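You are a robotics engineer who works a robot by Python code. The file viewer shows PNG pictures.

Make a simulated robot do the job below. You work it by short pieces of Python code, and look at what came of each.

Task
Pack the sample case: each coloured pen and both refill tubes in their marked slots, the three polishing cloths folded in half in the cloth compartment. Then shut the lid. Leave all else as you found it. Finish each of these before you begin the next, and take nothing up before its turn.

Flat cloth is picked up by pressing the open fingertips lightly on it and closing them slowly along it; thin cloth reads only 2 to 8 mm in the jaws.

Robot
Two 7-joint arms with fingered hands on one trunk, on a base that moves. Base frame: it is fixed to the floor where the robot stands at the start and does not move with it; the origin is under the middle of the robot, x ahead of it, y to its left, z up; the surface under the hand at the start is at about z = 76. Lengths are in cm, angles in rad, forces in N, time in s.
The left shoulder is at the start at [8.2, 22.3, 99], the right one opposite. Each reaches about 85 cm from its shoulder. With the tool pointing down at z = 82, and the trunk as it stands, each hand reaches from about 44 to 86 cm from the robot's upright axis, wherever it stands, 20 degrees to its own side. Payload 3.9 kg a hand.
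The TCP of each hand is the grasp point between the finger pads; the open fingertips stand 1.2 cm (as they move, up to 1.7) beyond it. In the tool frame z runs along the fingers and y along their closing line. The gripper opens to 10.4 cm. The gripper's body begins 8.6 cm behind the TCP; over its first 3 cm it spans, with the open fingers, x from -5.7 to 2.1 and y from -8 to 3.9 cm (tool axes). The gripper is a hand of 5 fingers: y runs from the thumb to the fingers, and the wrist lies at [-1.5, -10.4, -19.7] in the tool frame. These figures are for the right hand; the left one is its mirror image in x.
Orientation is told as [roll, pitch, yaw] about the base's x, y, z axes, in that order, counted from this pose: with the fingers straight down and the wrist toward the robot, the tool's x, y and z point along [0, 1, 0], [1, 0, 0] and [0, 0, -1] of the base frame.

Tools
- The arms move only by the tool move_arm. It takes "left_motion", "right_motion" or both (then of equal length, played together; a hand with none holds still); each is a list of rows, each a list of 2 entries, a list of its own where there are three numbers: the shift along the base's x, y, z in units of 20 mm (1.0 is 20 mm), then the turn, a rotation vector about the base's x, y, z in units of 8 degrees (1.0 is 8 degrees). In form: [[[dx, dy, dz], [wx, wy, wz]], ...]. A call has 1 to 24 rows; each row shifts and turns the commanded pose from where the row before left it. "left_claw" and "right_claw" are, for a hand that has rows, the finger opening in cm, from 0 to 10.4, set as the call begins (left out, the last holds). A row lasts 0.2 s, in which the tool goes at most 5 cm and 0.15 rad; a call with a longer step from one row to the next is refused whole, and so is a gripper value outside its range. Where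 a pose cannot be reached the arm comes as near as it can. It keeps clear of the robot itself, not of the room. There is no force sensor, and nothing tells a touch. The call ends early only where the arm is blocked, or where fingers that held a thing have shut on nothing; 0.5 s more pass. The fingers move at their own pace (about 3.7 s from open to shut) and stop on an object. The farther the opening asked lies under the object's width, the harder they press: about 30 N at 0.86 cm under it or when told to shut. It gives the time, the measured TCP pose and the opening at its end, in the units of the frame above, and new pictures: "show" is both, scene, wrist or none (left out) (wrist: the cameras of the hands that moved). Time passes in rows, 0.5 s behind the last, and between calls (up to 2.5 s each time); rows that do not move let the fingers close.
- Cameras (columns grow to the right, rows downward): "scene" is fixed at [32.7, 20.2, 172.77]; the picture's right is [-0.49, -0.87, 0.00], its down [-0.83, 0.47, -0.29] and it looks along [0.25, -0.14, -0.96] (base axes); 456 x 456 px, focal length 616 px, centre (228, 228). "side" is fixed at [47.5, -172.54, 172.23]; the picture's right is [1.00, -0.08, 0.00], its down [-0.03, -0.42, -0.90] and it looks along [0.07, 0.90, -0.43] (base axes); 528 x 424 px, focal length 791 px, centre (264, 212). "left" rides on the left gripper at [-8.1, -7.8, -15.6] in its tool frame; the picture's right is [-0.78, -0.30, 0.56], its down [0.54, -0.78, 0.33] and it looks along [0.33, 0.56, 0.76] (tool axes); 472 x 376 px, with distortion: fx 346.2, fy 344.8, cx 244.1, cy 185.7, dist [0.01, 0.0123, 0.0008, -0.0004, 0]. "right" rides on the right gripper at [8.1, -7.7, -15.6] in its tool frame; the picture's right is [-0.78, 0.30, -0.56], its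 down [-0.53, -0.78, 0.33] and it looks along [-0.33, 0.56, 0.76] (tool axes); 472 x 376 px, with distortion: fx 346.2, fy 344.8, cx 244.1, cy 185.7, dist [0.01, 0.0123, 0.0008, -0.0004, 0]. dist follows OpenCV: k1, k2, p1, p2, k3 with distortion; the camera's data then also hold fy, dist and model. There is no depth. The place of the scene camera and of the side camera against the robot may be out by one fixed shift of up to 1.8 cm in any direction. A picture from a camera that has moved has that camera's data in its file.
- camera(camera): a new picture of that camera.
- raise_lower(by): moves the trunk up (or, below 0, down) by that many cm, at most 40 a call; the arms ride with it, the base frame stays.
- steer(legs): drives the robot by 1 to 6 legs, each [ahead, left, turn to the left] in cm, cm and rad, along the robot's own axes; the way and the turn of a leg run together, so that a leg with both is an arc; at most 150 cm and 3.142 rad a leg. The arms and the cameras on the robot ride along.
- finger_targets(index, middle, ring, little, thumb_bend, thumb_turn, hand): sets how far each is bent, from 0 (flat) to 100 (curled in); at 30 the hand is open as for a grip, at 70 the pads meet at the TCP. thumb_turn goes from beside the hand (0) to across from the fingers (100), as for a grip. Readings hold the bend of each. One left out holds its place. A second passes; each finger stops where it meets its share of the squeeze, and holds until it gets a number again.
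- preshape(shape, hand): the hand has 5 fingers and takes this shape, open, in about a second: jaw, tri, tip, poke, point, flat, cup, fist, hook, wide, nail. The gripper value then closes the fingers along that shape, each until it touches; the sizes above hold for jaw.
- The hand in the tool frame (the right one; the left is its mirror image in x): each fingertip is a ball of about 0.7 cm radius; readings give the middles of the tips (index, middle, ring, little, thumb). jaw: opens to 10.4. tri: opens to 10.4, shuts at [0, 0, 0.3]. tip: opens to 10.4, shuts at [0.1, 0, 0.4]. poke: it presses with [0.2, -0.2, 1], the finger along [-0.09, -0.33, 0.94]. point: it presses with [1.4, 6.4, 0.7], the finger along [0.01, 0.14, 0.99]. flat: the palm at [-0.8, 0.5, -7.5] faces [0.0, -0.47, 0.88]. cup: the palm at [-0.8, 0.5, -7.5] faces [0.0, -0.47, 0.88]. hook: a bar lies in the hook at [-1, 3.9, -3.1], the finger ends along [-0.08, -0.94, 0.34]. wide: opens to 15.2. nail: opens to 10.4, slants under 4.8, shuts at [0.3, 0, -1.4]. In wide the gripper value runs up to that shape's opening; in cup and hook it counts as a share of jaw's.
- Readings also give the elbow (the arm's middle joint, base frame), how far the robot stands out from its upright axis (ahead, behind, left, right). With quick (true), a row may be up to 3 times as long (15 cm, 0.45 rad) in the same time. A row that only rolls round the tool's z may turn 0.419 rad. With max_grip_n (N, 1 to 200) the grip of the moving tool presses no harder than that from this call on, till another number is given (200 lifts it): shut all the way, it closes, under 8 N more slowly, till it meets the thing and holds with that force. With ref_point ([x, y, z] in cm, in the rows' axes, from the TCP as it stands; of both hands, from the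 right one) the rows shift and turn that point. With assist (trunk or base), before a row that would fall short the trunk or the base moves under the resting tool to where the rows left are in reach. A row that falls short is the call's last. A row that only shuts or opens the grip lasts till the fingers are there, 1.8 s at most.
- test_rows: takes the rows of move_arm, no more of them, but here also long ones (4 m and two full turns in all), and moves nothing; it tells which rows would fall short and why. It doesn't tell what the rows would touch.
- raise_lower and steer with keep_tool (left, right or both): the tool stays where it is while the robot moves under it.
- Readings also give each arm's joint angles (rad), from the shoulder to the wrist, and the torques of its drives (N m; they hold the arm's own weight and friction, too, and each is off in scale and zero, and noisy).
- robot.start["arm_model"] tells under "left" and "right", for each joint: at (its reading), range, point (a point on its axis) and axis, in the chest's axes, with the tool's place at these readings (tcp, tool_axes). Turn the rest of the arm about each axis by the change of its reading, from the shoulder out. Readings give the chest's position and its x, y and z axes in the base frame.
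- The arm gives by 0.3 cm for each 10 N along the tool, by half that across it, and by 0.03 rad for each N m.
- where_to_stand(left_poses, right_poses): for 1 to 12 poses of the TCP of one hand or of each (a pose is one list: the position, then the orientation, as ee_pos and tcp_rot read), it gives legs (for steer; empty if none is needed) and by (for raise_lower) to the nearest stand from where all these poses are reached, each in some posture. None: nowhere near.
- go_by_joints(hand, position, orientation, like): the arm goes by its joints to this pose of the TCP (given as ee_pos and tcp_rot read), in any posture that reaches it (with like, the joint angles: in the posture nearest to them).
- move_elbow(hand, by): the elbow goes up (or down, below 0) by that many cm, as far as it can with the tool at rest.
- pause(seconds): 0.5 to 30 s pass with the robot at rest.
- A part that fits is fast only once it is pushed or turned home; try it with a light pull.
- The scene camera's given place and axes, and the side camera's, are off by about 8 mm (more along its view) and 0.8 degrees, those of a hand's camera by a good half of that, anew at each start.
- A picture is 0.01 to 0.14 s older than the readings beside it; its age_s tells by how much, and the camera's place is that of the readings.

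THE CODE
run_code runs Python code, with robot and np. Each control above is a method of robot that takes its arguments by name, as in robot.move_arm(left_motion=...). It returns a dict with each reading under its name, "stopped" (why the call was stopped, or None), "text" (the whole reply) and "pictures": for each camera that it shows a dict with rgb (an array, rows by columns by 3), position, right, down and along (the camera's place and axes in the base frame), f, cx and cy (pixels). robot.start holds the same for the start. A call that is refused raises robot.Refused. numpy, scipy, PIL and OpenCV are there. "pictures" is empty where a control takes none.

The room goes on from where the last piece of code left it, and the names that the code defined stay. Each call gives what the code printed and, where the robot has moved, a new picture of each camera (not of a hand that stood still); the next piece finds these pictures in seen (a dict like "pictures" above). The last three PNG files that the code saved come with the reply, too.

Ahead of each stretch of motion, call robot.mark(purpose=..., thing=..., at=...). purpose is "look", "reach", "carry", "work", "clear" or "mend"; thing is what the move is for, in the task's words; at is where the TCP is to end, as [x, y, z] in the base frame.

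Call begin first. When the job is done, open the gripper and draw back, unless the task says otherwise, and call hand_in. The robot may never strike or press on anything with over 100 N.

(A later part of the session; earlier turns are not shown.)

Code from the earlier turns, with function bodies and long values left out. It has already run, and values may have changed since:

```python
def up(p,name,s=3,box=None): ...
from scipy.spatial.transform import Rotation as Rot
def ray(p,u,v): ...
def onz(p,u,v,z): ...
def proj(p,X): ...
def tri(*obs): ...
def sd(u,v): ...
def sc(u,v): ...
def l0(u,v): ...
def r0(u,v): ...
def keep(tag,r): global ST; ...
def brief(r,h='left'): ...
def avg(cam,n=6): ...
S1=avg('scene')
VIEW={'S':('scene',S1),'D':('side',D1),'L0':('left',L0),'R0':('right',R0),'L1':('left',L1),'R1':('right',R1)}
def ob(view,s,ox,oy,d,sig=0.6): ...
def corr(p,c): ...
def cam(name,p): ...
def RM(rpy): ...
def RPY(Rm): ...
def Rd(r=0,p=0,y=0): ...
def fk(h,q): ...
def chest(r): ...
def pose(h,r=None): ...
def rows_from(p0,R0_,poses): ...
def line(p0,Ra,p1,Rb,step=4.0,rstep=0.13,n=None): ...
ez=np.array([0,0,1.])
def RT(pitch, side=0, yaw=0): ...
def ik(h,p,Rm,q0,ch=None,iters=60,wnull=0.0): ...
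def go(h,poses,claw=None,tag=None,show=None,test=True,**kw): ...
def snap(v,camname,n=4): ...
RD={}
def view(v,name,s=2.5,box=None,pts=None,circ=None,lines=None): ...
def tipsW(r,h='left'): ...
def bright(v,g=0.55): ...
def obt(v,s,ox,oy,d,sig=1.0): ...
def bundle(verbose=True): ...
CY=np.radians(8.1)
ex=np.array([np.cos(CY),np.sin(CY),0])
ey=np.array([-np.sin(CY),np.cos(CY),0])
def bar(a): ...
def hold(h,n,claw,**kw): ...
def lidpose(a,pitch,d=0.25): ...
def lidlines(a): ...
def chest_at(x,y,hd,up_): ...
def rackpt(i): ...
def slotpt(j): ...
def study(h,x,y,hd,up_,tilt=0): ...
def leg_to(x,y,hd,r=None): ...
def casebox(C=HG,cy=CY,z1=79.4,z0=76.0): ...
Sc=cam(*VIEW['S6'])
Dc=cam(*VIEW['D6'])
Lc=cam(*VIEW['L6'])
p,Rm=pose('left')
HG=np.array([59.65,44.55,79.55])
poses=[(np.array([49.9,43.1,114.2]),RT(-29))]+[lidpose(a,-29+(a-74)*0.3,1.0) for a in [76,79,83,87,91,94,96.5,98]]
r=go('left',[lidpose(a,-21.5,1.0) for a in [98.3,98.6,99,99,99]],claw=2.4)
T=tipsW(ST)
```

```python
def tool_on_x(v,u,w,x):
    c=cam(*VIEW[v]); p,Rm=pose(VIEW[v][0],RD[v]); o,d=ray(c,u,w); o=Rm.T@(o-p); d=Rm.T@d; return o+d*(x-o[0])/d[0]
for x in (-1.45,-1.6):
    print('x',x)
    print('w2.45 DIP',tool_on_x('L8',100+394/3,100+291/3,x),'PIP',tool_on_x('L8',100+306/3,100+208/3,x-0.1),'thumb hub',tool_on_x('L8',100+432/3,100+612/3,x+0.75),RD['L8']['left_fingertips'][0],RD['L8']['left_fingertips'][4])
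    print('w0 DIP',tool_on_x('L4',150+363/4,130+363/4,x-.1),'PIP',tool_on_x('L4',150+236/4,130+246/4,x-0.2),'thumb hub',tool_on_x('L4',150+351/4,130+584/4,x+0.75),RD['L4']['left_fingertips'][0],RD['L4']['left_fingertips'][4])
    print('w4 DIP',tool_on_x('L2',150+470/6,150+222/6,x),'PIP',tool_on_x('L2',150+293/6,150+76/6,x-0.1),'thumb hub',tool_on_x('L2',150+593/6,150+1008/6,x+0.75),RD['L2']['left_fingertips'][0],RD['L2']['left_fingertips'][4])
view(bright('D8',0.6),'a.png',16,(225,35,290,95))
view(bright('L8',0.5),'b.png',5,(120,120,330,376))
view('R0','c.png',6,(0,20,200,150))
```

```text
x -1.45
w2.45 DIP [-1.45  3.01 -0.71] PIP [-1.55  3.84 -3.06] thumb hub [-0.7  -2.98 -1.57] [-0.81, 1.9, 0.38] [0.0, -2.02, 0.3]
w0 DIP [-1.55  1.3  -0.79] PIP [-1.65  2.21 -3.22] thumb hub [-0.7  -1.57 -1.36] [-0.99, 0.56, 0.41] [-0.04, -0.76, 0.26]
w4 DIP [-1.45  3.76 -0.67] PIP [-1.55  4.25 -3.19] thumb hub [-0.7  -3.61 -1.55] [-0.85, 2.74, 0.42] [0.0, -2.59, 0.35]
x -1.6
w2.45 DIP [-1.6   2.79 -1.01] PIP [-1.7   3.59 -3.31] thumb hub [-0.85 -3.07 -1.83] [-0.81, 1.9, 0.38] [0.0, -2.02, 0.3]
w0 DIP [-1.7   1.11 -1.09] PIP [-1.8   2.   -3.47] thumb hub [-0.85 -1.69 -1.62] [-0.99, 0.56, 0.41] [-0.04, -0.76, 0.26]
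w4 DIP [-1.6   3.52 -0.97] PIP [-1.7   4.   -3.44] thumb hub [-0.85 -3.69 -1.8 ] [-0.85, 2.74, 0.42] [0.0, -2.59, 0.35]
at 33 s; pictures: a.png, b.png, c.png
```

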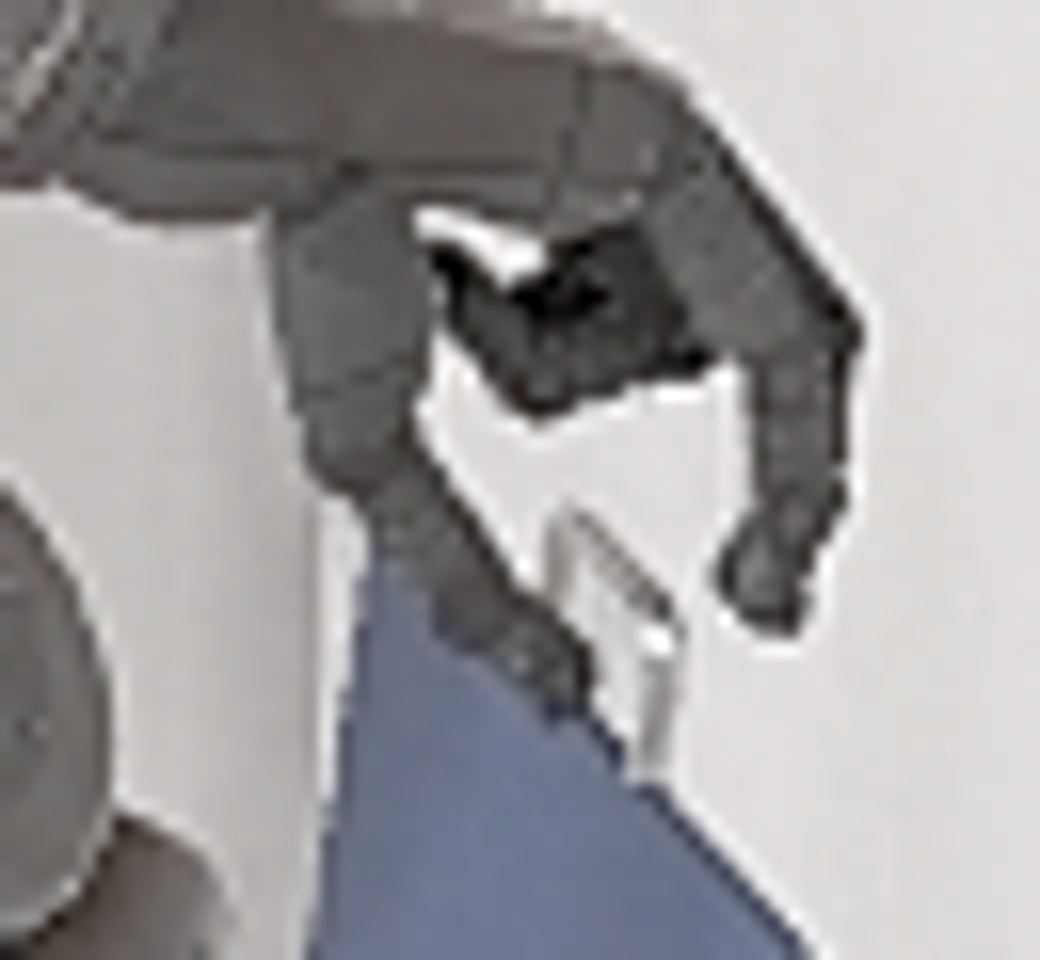

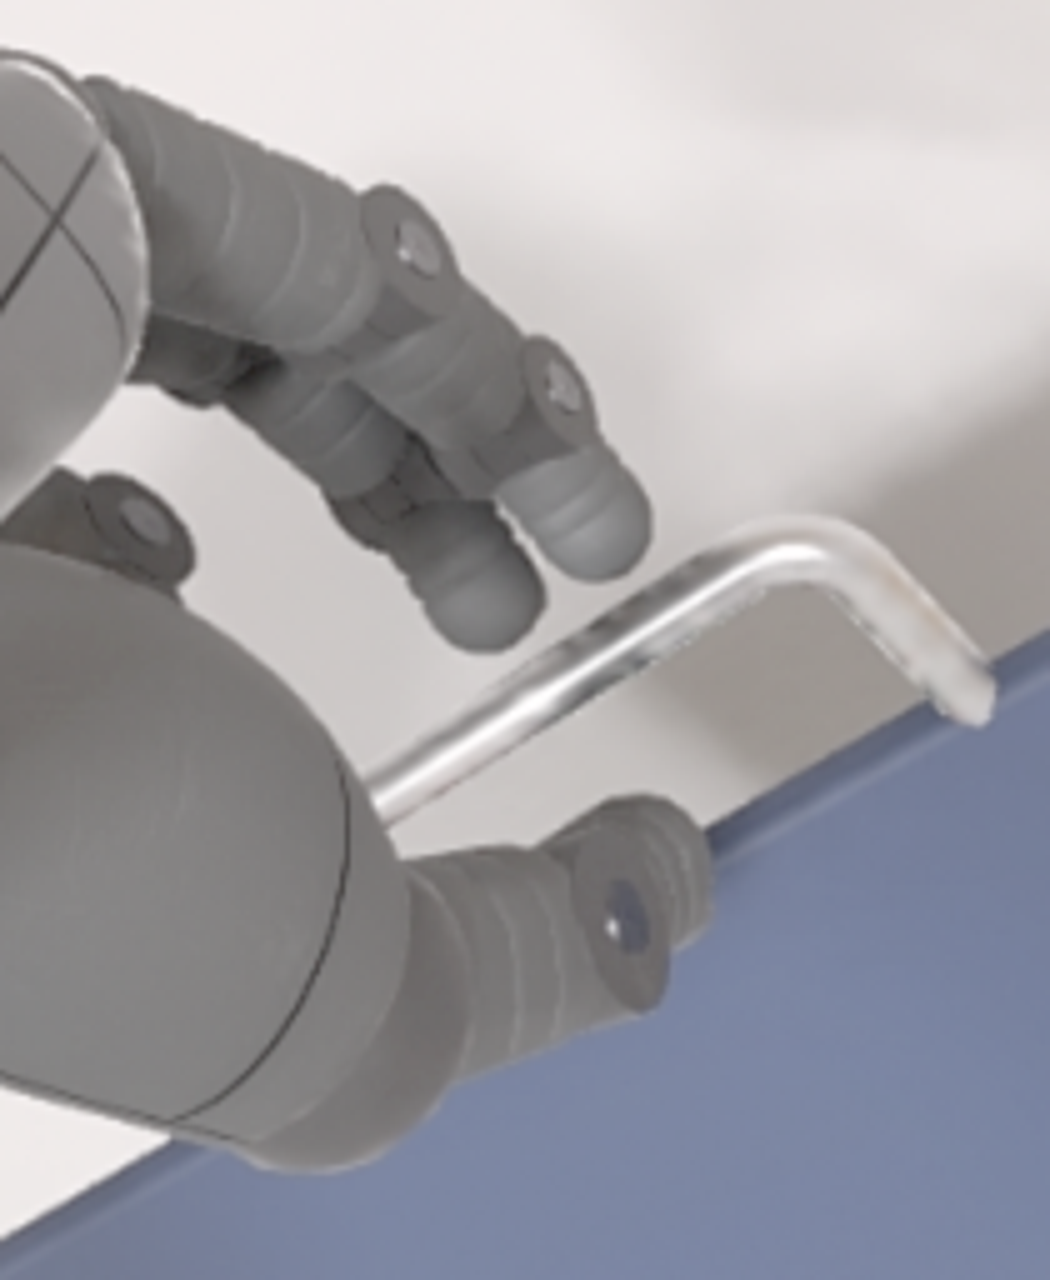

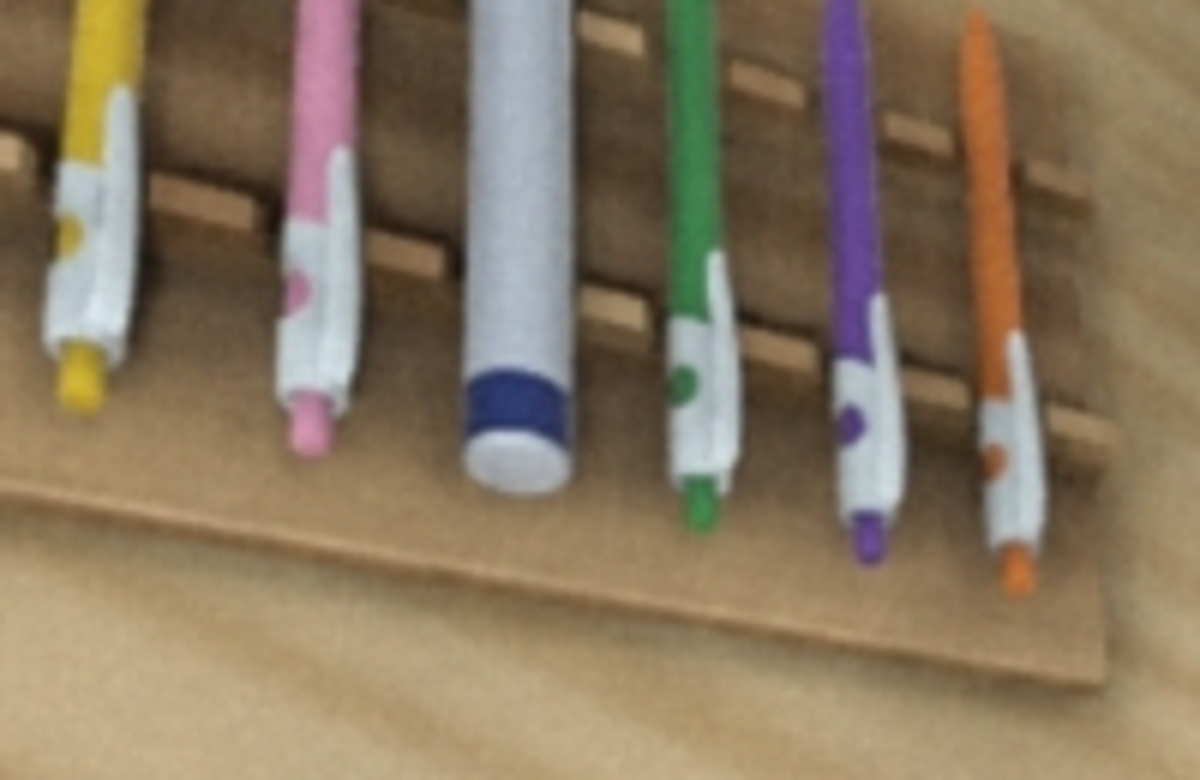

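```python
from scipy.interpolate import PchipInterpolator, CubicSpline
def path(start,wps,step=4.0,rstep=0.125,ease=(0.35,0.35),nmin=2):
    """smooth path through waypoints [(p,R)...]; returns poses, one for each row"""
    W=[start]+list(wps); ps=np.array([w[0] for w in W],float); Rs=[w[1] for w in W]
    Rref=Rs[len(Rs)//2]; rv=np.array([Rot.from_matrix(R_@Rref.T).as_rotvec() for R_ in Rs])
    d=[max(np.linalg.norm(ps[i+1]-ps[i])/step,np.linalg.norm(rv[i+1]-rv[i])/rstep,1e-3) for i in range(len(W)-1)]
    s=np.concatenate([[0],np.cumsum(d)]); f=PchipInterpolator(s,np.hstack([ps,rv])) if len(W)>2 else (lambda t: np.hstack([ps,rv])[0]+np.outer(np.atleast_1d(t)/s[-1],np.diff(np.hstack([ps,rv]),axis=0)[0]))
    ts=np.linspace(0,s[-1],400); X=f(ts)
    ds=np.maximum(np.linalg.norm(np.diff(X[:,:3],axis=0),axis=1)/step,np.linalg.norm(np.diff(X[:,3:],axis=0),axis=1)/rstep)+1e-9
    Lc=np.concatenate([[0],np.cumsum(ds)]); mid=(Lc[1:]+Lc[:-1])/2
    v=np.minimum(1,np.minimum(np.sqrt(ease[0]**2+0.7*mid),np.sqrt(ease[1]**2+0.7*(Lc[-1]-mid))))
    Tm=np.concatenate([[0],np.cumsum(ds/v)]); n=max(nmin,int(np.ceil(Tm[-1])))
    Y=f(np.interp(np.arange(1,n+1)/n*Tm[-1],Tm,ts))
    return [(y[:3],Rot.from_rotvec(y[3:]).as_matrix()@Rref) for y in Y]
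LIDA=98.7
def lid_dist(X):
    a=np.radians(LIDA); u=-np.cos(a)*ex+np.sin(a)*ez; d=np.atleast_2d(X)-HG
    s_=np.clip(d@u,0,33.3); t_=np.clip(d@ey,-16.9,16.9)
    return np.linalg.norm(d-np.outer(s_,u)-np.outer(t_,ey),axis=1)
def clearance(h,poses,r=None,verbose=True):
    r=r or ST; q=np.array(r[h+'_joint angles']); out=[]; sx=1 if h=='right' else -1
    for p,Rm in poses:
        q,ep,er,pts=ik(h,p,Rm,q,chest(r))
        fa=pts[3]+np.outer(np.linspace(0,1,8),pts[5]-pts[3])
        hand=p+np.array([[-1.5*sx,-10.4,-19.7],[-1.5*sx,-6,-14],[-1.5*sx,-1,-9.5],[-1.5*sx,1.5,-7]])@Rm.T
        camp=p+Rm@np.array([8.1*sx,-7.8,-15.6])
        out.append((min(lid_dist(fa).min()-5.5,lid_dist(hand).min()-4.5,lid_dist(camp)[0]-3),lid_dist(p)[0],min(fa[:,2].min()-5.5,camp[2]-3),ep))
    out=np.array(out)
    if verbose: print('rows',len(poses),'min arm-lid',out[:,0].min().round(1),'at',out[:,0].argmin(),'tcp-lid',out[:,1].min().round(1),'lowest arm z',out[:,2].min().round(1),'ik err',out[:,3].max().round(2))
    return out
PD=np.radians(30.2); pdv=np.array([np.cos(PD),np.sin(PD),0]); pnv=np.array([np.sin(PD),-np.cos(PD),0])
Sc=cam('scene',S1)
def spt(u,v,z): return onz(Sc,110+u/5,70+v/5,z)
ends=dict(teal=((103,791),(480,1015)),red=((208,641),(580,858)),black=((262,565),(632,777)),yellow=((310,491),(682,704)),pink=((360,419),(729,629)),green=((460,281),(824,482)),purple=((508,210),(870,410)),orange=((555,147),(913,344)),tubeA=((161,711),(527,929)),tubeB=((415,344),(771,552)))
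PEN={}
for n,(a,b) in ends.items():
    z=78.2 if 'tube' in n else 77.8
    a=spt(*a,z);b=spt(*b,z); PEN[n]=((a+b)/2,np.arctan2(*(a-b)[1::-1])); print(n,(a+b)/2,np.degrees(PEN[n][1]).round(1),np.linalg.norm(a-b).round(2),((a+b)/2)@pnv,((a+b)/2)@pdv)
def RP(axis_yaw,tilt=0): return Rd(0,tilt,np.degrees(axis_yaw)-90)
p0,Rc=pose('left'); Rb=RP(PD)
wps=[(p0-3.2*Rc[:,2],Rc),(np.array([56,41,117.5]),Rd(0,-17,-3)),(np.array([53,22,104.]),Rd(0,-5,-38)),(PEN['black'][0]+[-1.5,2,10],Rd(0,0,-57)),(PEN['black'][0]+[0,0,4.5],Rb)]
poses=path((p0,Rc),wps); clearance('left',poses)
print(robot.test_rows(left_motion=rows_from(p0,Rc,poses))['text'])
for n,tl in (('orange',0),('teal',-15),('pink',-15)):
    print(n,robot.test_rows(left_motion=rows_from(p0,Rc,poses[::3]+[(PEN[n][0],RP(PD,tl))]))['text'].split('\n')[0]); clearance('left',poses+[(PEN[n][0],RP(PD,tl))]*2)
```

```text
teal [59.92 13.83 77.8 ] 30.6 13.94 18.183644783874538 58.74507168658883
red [62.88  8.69 77.8 ] 30.6 13.9 24.11443872493804 58.71725190156868
black [64.42  5.99 77.8 ] 30.8 13.87 27.230175036349603 58.686328045505824
yellow [65.9   3.43 77.8 ] 30.6 14.05 30.183766710282466 58.676834458879384
pink [67.4   0.84 77.8 ] 30.6 14.02 33.17449242705704 58.67876440773539
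green [70.33 -4.38 77.8 ] 30.9 13.93 39.16708443399226 58.58403430901789
purple [71.87 -7.01 77.8 ] 30.7 13.96 42.210076691801575 58.591273401731364
orange [73.24 -9.49 77.8 ] 30.6 13.89 45.04182659562448 58.522756275557924
tubeA [61.44 11.19 78.2 ] 30.3 13.6 21.23279251783294 58.72519794950996
tubeB [68.86 -1.73 78.2 ] 29.7 13.68 36.13780095510141 58.6450841131302
rows 19 min arm-lid 6.4 at 0 tcp-lid 3.9 lowest arm z 94.9 ik err 0.0
every row is in reach
left fingertips at the last pose, as now bent (base frame): [[64.7, 4.0, 81.9], [66.2, 4.8, 81.9], [66.2, 7.9, 87.8], [67.2, 8.6, 88.5], [63.4, 7.7, 82.0]]
orange every row is in reach
rows 21 min arm-lid 6.4 at 0 tcp-lid 3.9 lowest arm z 90.4 ik err 0.01
teal every row is in reach
rows 21 min arm-lid 4.3 at 19 tcp-lid 3.9 lowest arm z 87.8 ik err 0.0
pink every row is in reach
rows 21 min arm-lid 6.4 at 0 tcp-lid 3.9 lowest arm z 87.8 ik err 0.0
at 33 s; pictures: scene, side
```

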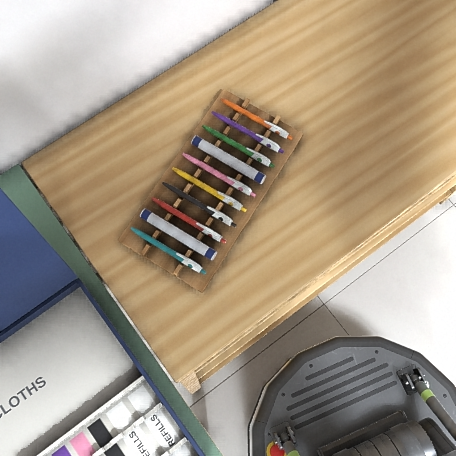

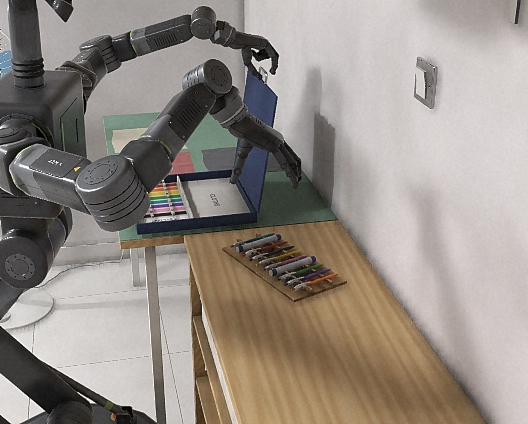

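```python
PD=np.radians(30.6); pdv=np.array([np.cos(PD),np.sin(PD),0]); pnv=np.array([np.sin(PD),-np.cos(PD),0]); Rb=RP(PD)
robot.mark(purpose='clear',thing='the lid of the sample case',at=list(p0-3.8*Rc[:,2]))
r=go('left',line(p0,Rc,p0-3.8*Rc[:,2],Rc,step=2.0))
wps=[(np.array([56,41,118.]),Rd(0,-17,-3)),(np.array([53,22,104.]),Rd(0,-5,-38)),(PEN['black'][0]+[-1.5,2,10],Rd(0,0,-57)),(PEN['black'][0]+[0,0,4.5],Rb)]
robot.mark(purpose='reach',thing='the black pen',at=list(PEN['black'][0]))
r=go('left',path(pose('left'),wps),claw=1.7); brief(r); print(r['left_fingertips'],r['left_joint angles'],r['chest position'])
snap('L9','left'); snap('S9','scene'); T=tipsW(ST)
def penline(n): c,a=PEN[n]; d=np.array([np.cos(a),np.sin(a),0]); return [c-7*d,c,c+7*d]
view('L9','a.png',2.7,lines=[penline(n) for n in PEN],circ=[(T[i],0.7) for i in (0,1,4)])
```

```text
stopped None t 38.6 left [64.46, 5.92, 82.27] [0.0, -0.005, -1.037] w 1.5 elbow [37.3, 35.2, 105.7] base [11.5, -7.64, -0.099]
[[-0.78, 1.51, 0.38], [0.86, 1.44, 0.39], [2.49, -0.63, -5.48], [3.61, -0.76, -6.18], [0.02, -1.68, 0.29]] [0.979, 0.831, -1.183, 1.56, 1.384, -0.853, -0.365] [9.7, -7.53, 118.83]
at 39 s; pictures: scene, left, side, a.png
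```

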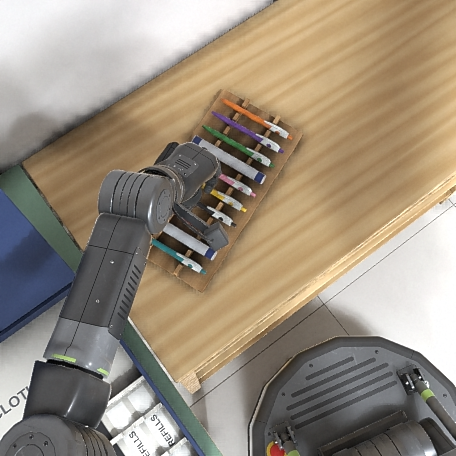

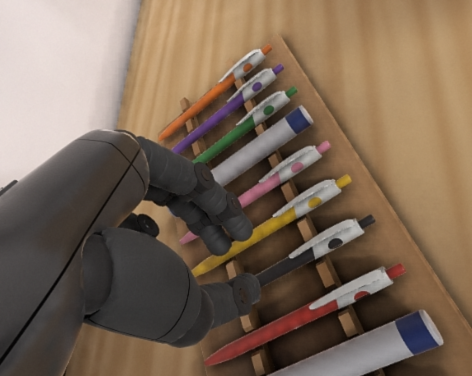

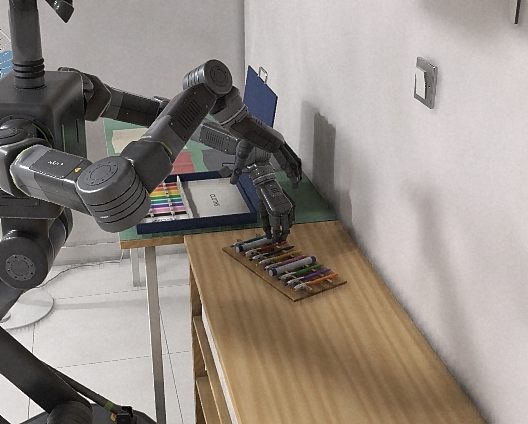

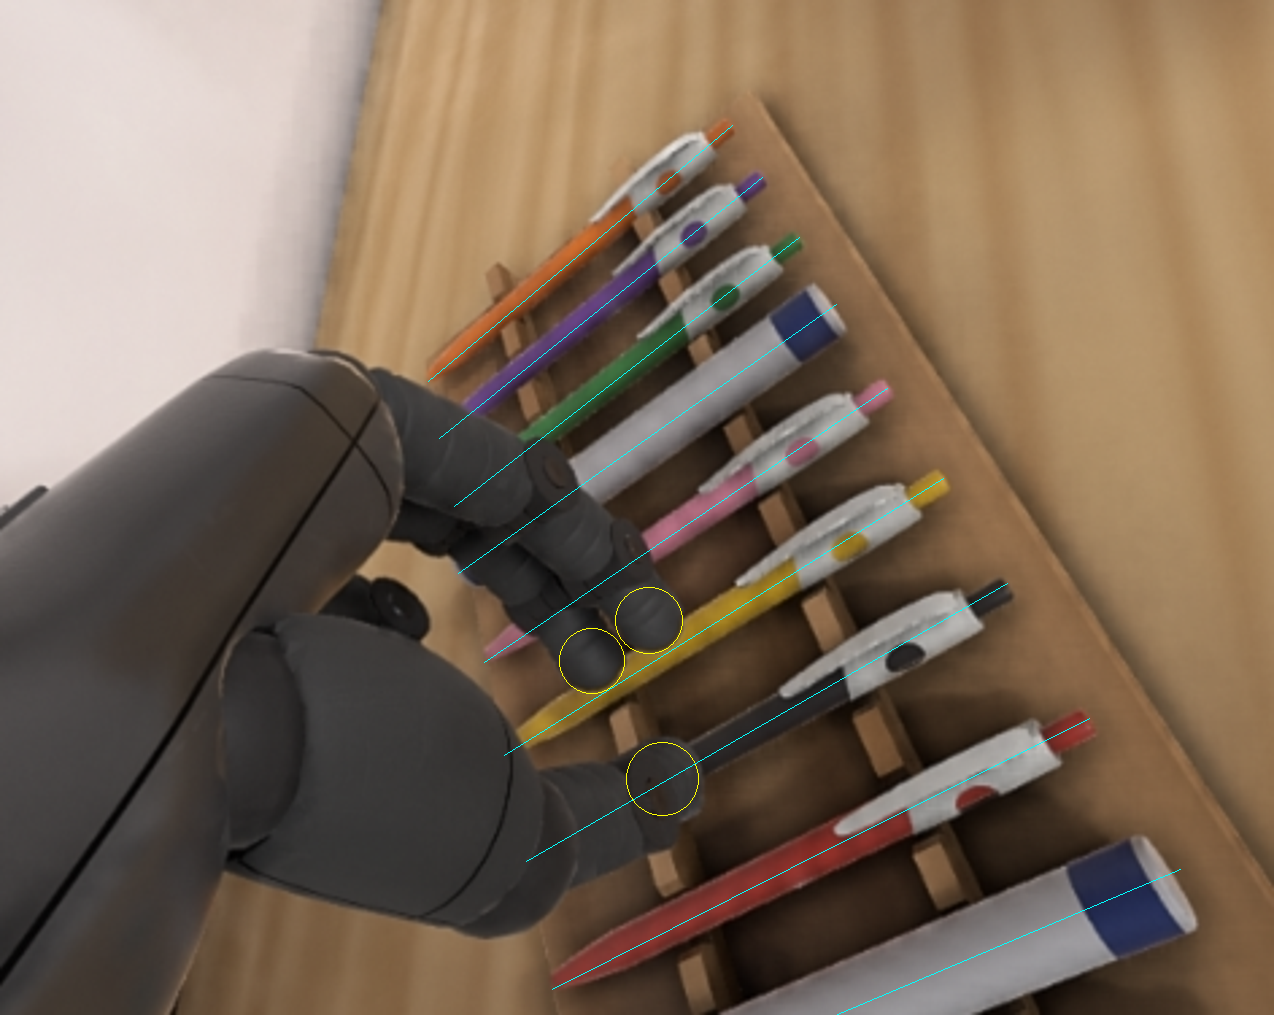

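```python
GR={}
def grasp_pose(n,tilt=0,up_=0.12,side=0.0):
    c,a=PEN[n]; Rm=RP(a,tilt); ax=np.array([np.sin(a),-np.cos(a),0])
    return c+[0,0,up_]+side*ax-0.35*Rm[:,2],Rm
G=grasp_pose('black')
r=go('left',path(pose('left'),[G],step=1.6)); brief(r); print(G[0])
r=hold('left',1,0,max_grip_n=8); brief(r); print(r['left_fingertips'])
snap('L10','left'); T=tipsW(ST)
view('L10','a.png',3.5,(120,100,472,376),lines=[penline(n) for n in PEN],circ=[(T[i],0.7) for i in (0,1,4)])
```

```text
stopped None t 39.9 left [64.43, 6.05, 78.45] [-0.005, 0.0, -1.028] w 1.5 elbow [37.1, 34.4, 104.1] base [11.5, -7.64, -0.099]
[64.42  5.99 78.27]
stopped None t 41.2 left [64.36, 6.05, 78.31] [-0.005, 0.002, -1.028] w 0.49 elbow [37.0, 34.4, 104.1] base [11.5, -7.64, -0.099]
[[-0.94, 0.83, 0.41], [0.83, 0.82, 0.28], [2.54, -0.75, -6.03], [3.63, -0.85, -6.63], [-0.04, -0.98, 0.33]]
at 41 s; pictures: scene, left, side, a.png
```

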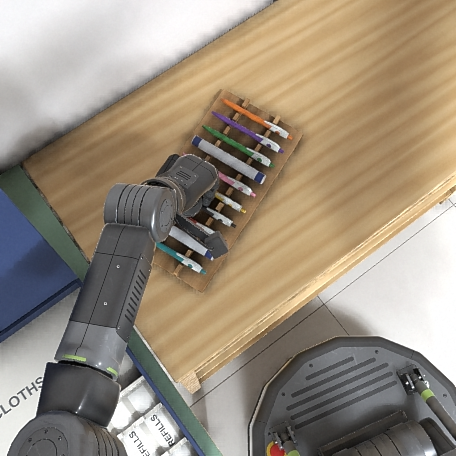

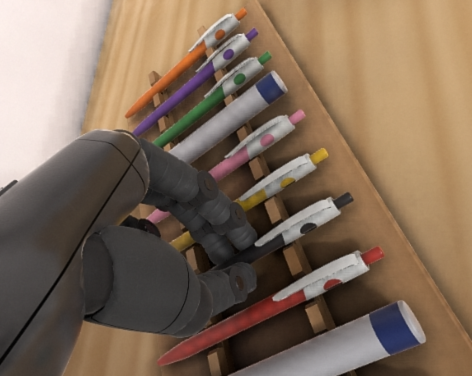

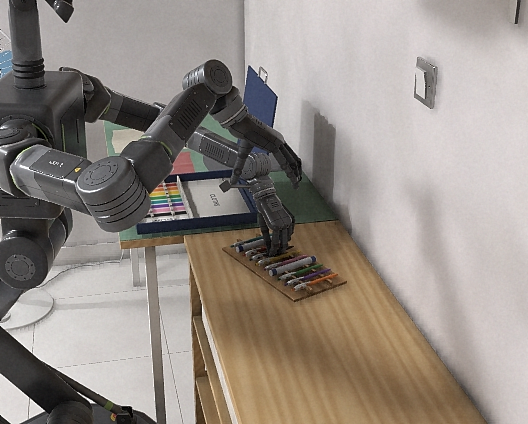

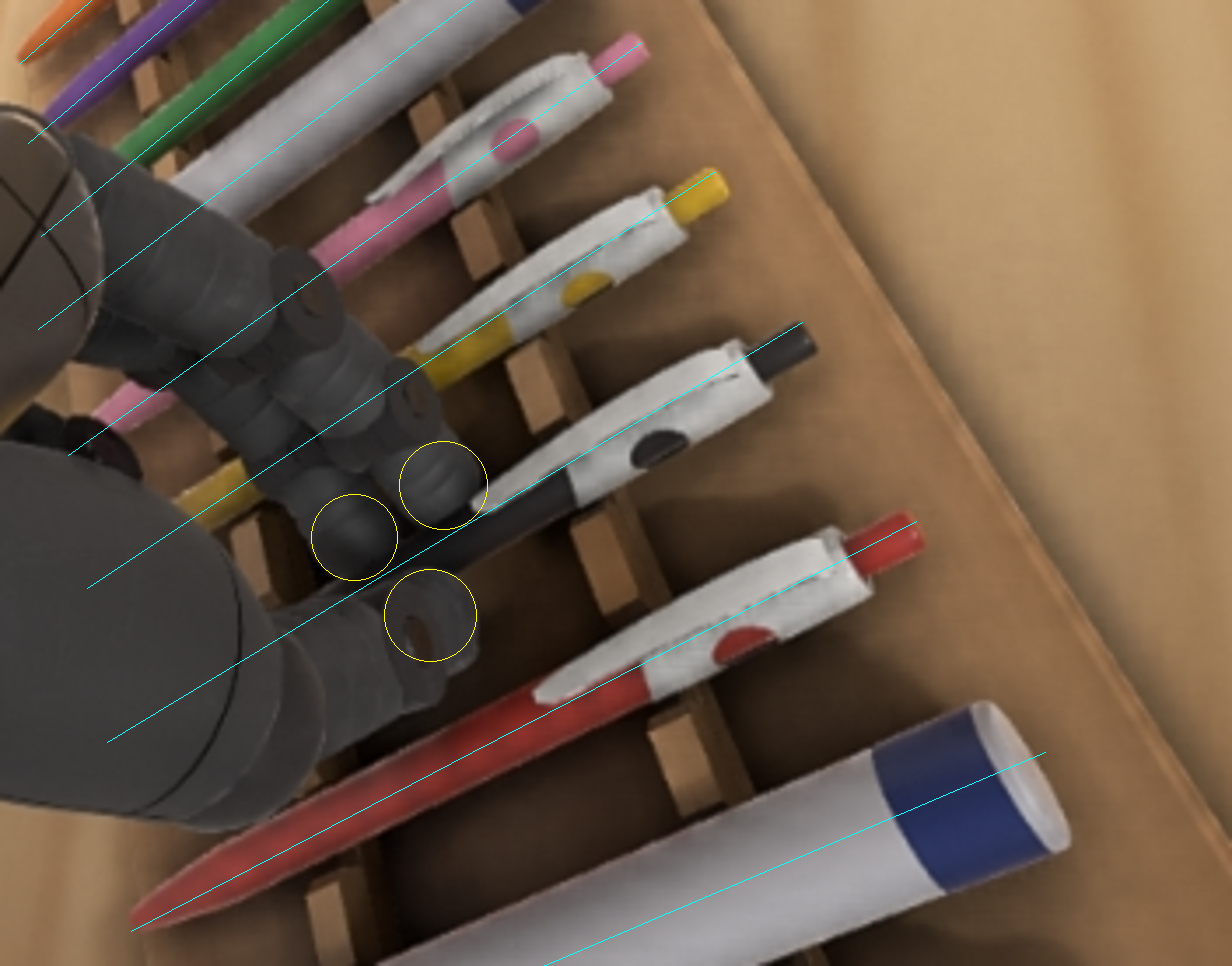

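```python
def tool_on(v,u,w,axis,val):
    c=cam(*VIEW[v]); p,Rm=pose(VIEW[v][0],RD[v]); o,d=ray(c,u,w); o=Rm.T@(o-p); d=Rm.T@d; return o+d*(val-o[axis])/d[axis]
view(bright('L10',0.5),'a.png',7,(190,170,370,320))
for uv in [(812,338),(545,503),(455,553)]:
    print([tool_on('L10',120+uv[0]/3.5,100+uv[1]/3.5,1,y) for y in (-0.15,-0.05)])
c=cam(*VIEW['L10'])
for nm,(a,b) in dict(red=((400,752),(424,800)),tube=((640,848),(682,966))).items():
    d=(PEN['red' if nm=='red' else 'tubeA'][0]-c['position'])@c['along']; print(nm,np.hypot(a[0]-b[0],a[1]-b[1])/3.5*d/c['f'])
view('L10','b.png',7,(150,250,330,376))
```

```text
[array([-6.96, -0.15,  0.69]), array([-6.94, -0.05,  0.9 ])]
[array([-2.28, -0.15,  0.8 ]), array([-2.19, -0.05,  1.01])]
[array([-0.61, -0.15,  0.66]), array([-0.5 , -0.05,  0.87])]
red 0.771392715229104
tube 1.6021583287955983
at 41 s; pictures: a.png, b.png
```

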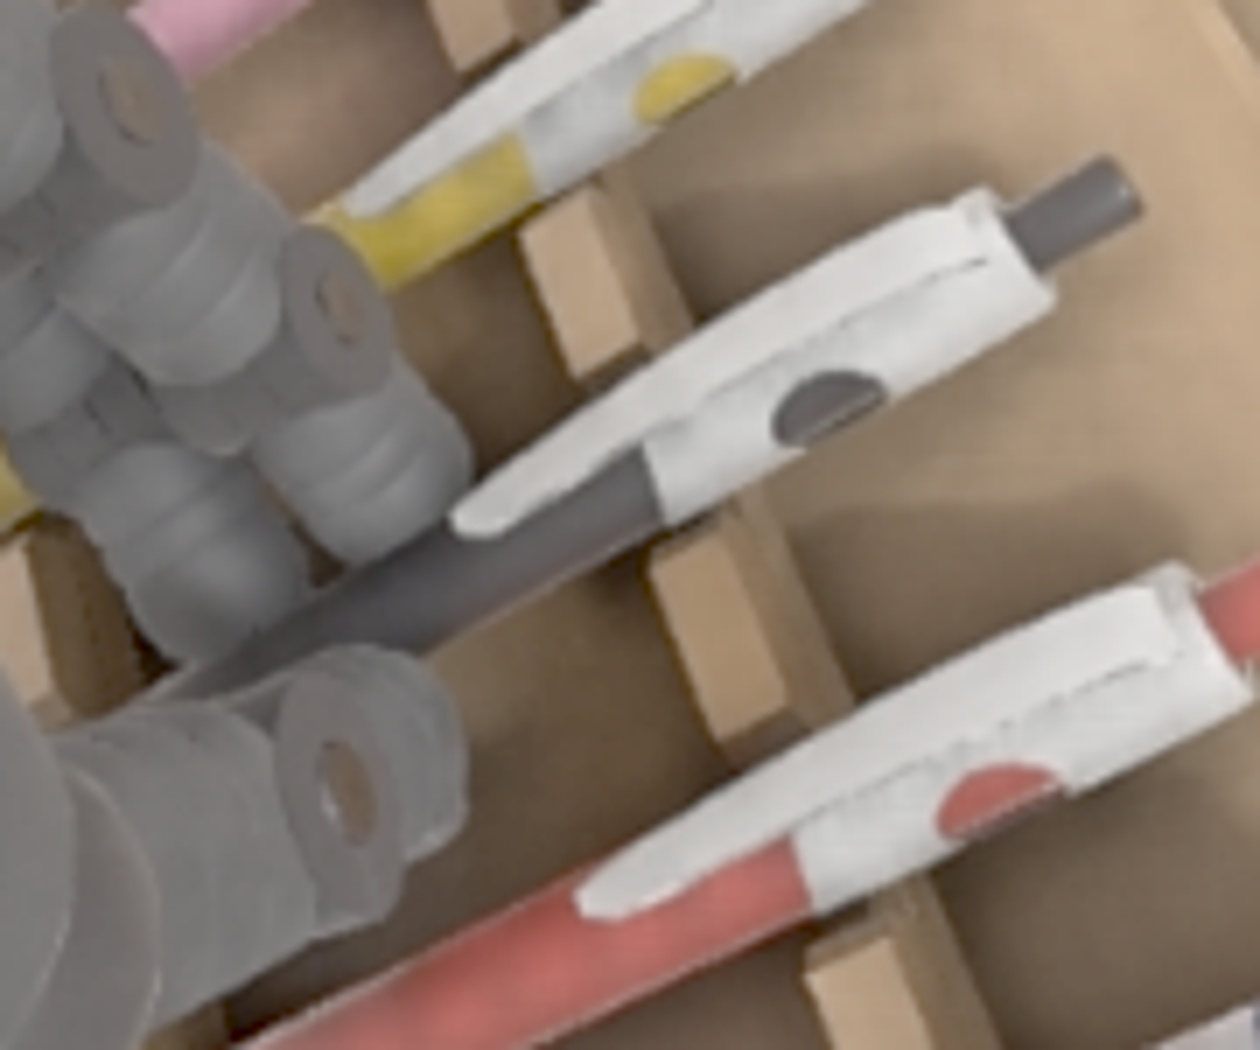

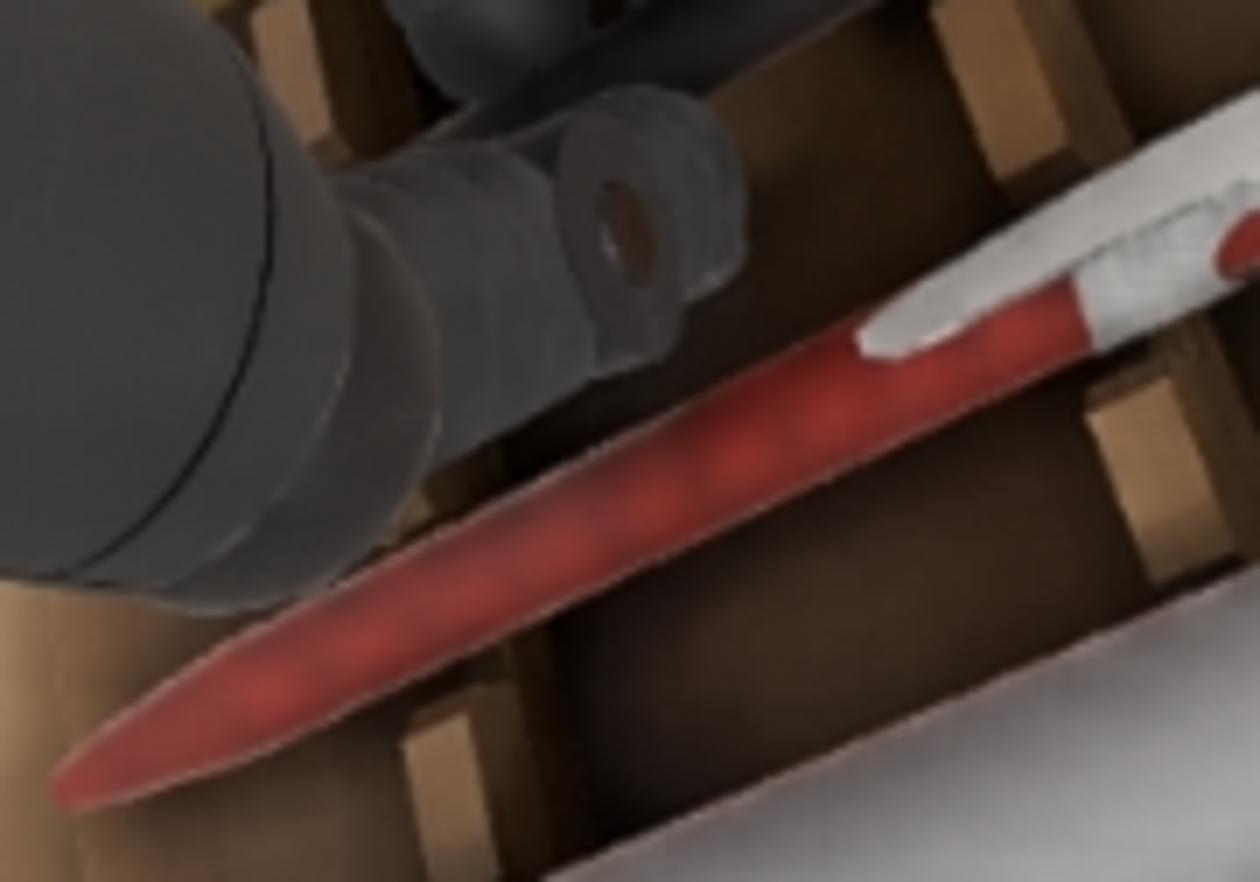

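```python
Sc=cam(*VIEW['S7'])
for nm,uv in dict(black_a=(352,908),black_b=(400,874),pink_a=(278,963),pink_b=(329,928),t1a=(425,856),t1b=(484,813),t2a=(510,792),t2b=(570,745)).items():
    X=onz(Sc,uv[0]/4,200+uv[1]/4,76.5); print(nm,X,(X-HG)@ex,(X-HG)@ey)
def casept(a,b,z): return HG*[1,1,0]+a*ex+b*ey+[0,0,z]
p0,Rc=pose('left'); Rs=RP(CY)
tgt=casept(-25.2,-6.8,85.5)
wps=[(p0+[0,0,3.0],Rc),(p0+[-4,5,7],Rd(0,0,-62)),(tgt+[5,-5,1],Rd(0,0,-78)),(tgt,Rs)]
poses=path((p0,Rc),wps,step=4.2,ease=(0.25,0.35)); clearance('left',poses)
robot.mark(purpose='carry',thing='the black pen',at=list(casept(-25.2,-6.8,78.4)))
r=go('left',poses); brief(r); print(r['left_fingertips'],r['left_joint angles'])
snap('L11','left'); snap('S11','scene')
view('L11','a.png',2.7,lines=casebox(HG))
```

```text
black_a [42.04 36.01 76.5 ] -18.640333297630303 -5.974021660691289
black_b [42.28 33.98 76.5 ] -18.685277436060606 -8.018949462108633
pink_a [41.58 39.14 76.5 ] -18.64665610174008 -2.807305616305659
pink_b [41.8  37.03 76.5 ] -18.72686321009189 -4.930979014582428
t1a [42.42 32.91 76.5 ] -18.700274252477936 -9.096458986512117
t1b [42.76 30.36 76.5 ] -18.72058903514973 -11.668722356822444
t2a [42.98 29.2  76.5 ] -18.668937905409077 -12.851731874295599
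t2b [43.44 26.51 76.5 ] -18.592237169992423 -15.575605216079307
rows 13 min arm-lid 6.2 at 3 tcp-lid 13.8 lowest arm z 92.6 ik err 0.0
stopped None t 45.0 left [35.64, 34.24, 85.51] [0.003, -0.002, -1.429] w 0.38 elbow [13.4, 46.2, 125.9] base [11.5, -7.64, -0.099]
[[-0.94, 0.83, 0.41], [0.92, 0.91, 0.33], [2.61, -0.51, -6.55], [3.76, -0.6, -7.14], [-0.04, -0.98, 0.33]] [0.707, 1.904, -1.417, 1.946, 2.473, -0.829, -1.901]
at 45 s; pictures: scene, left, side, a.png
```

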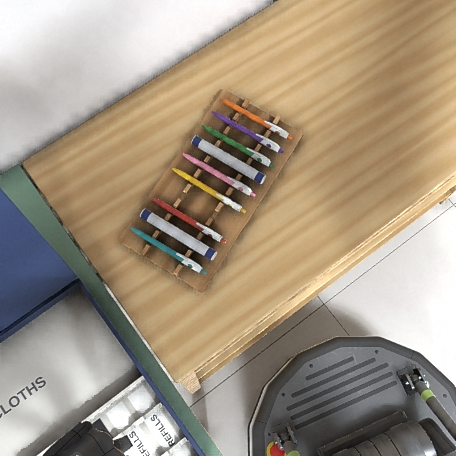

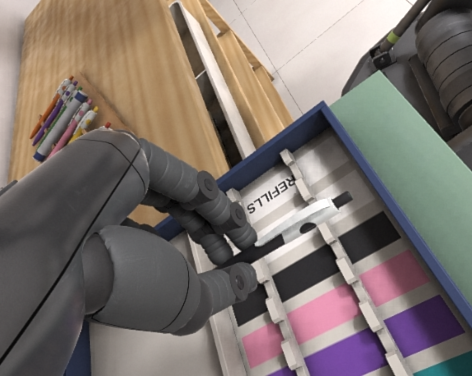

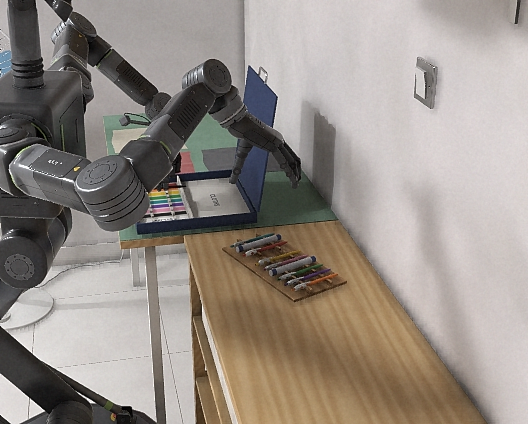

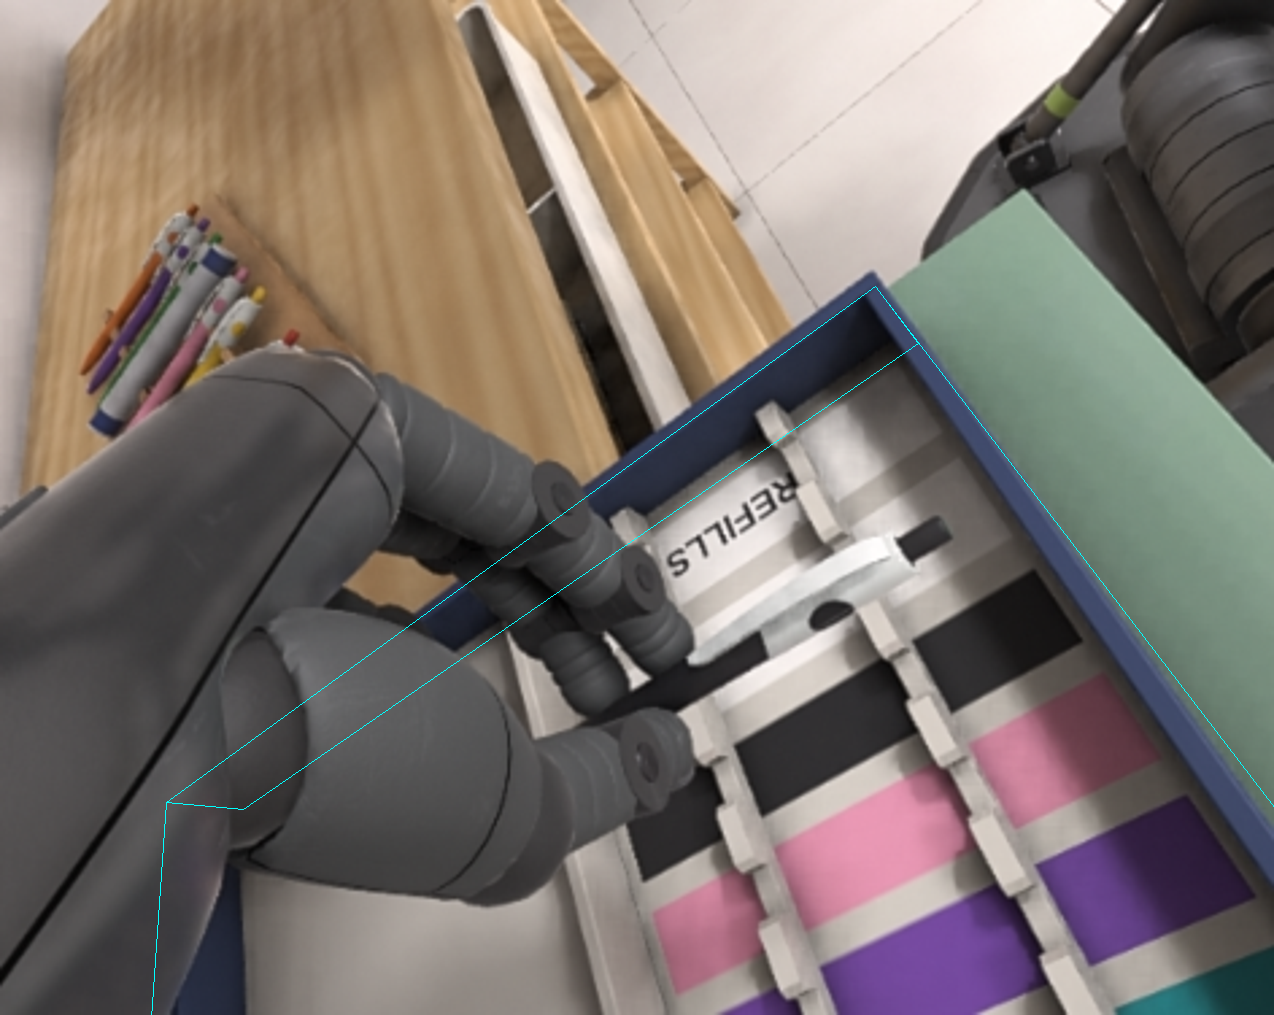

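```python
view('L11','a.png',5,(215,130,472,376))
view('S7','b.png',9,(50,370,200,456))
view('L9','c.png',5,(200,20,460,300))
```

```text
at 45 s; pictures: a.png, b.png, c.png
```

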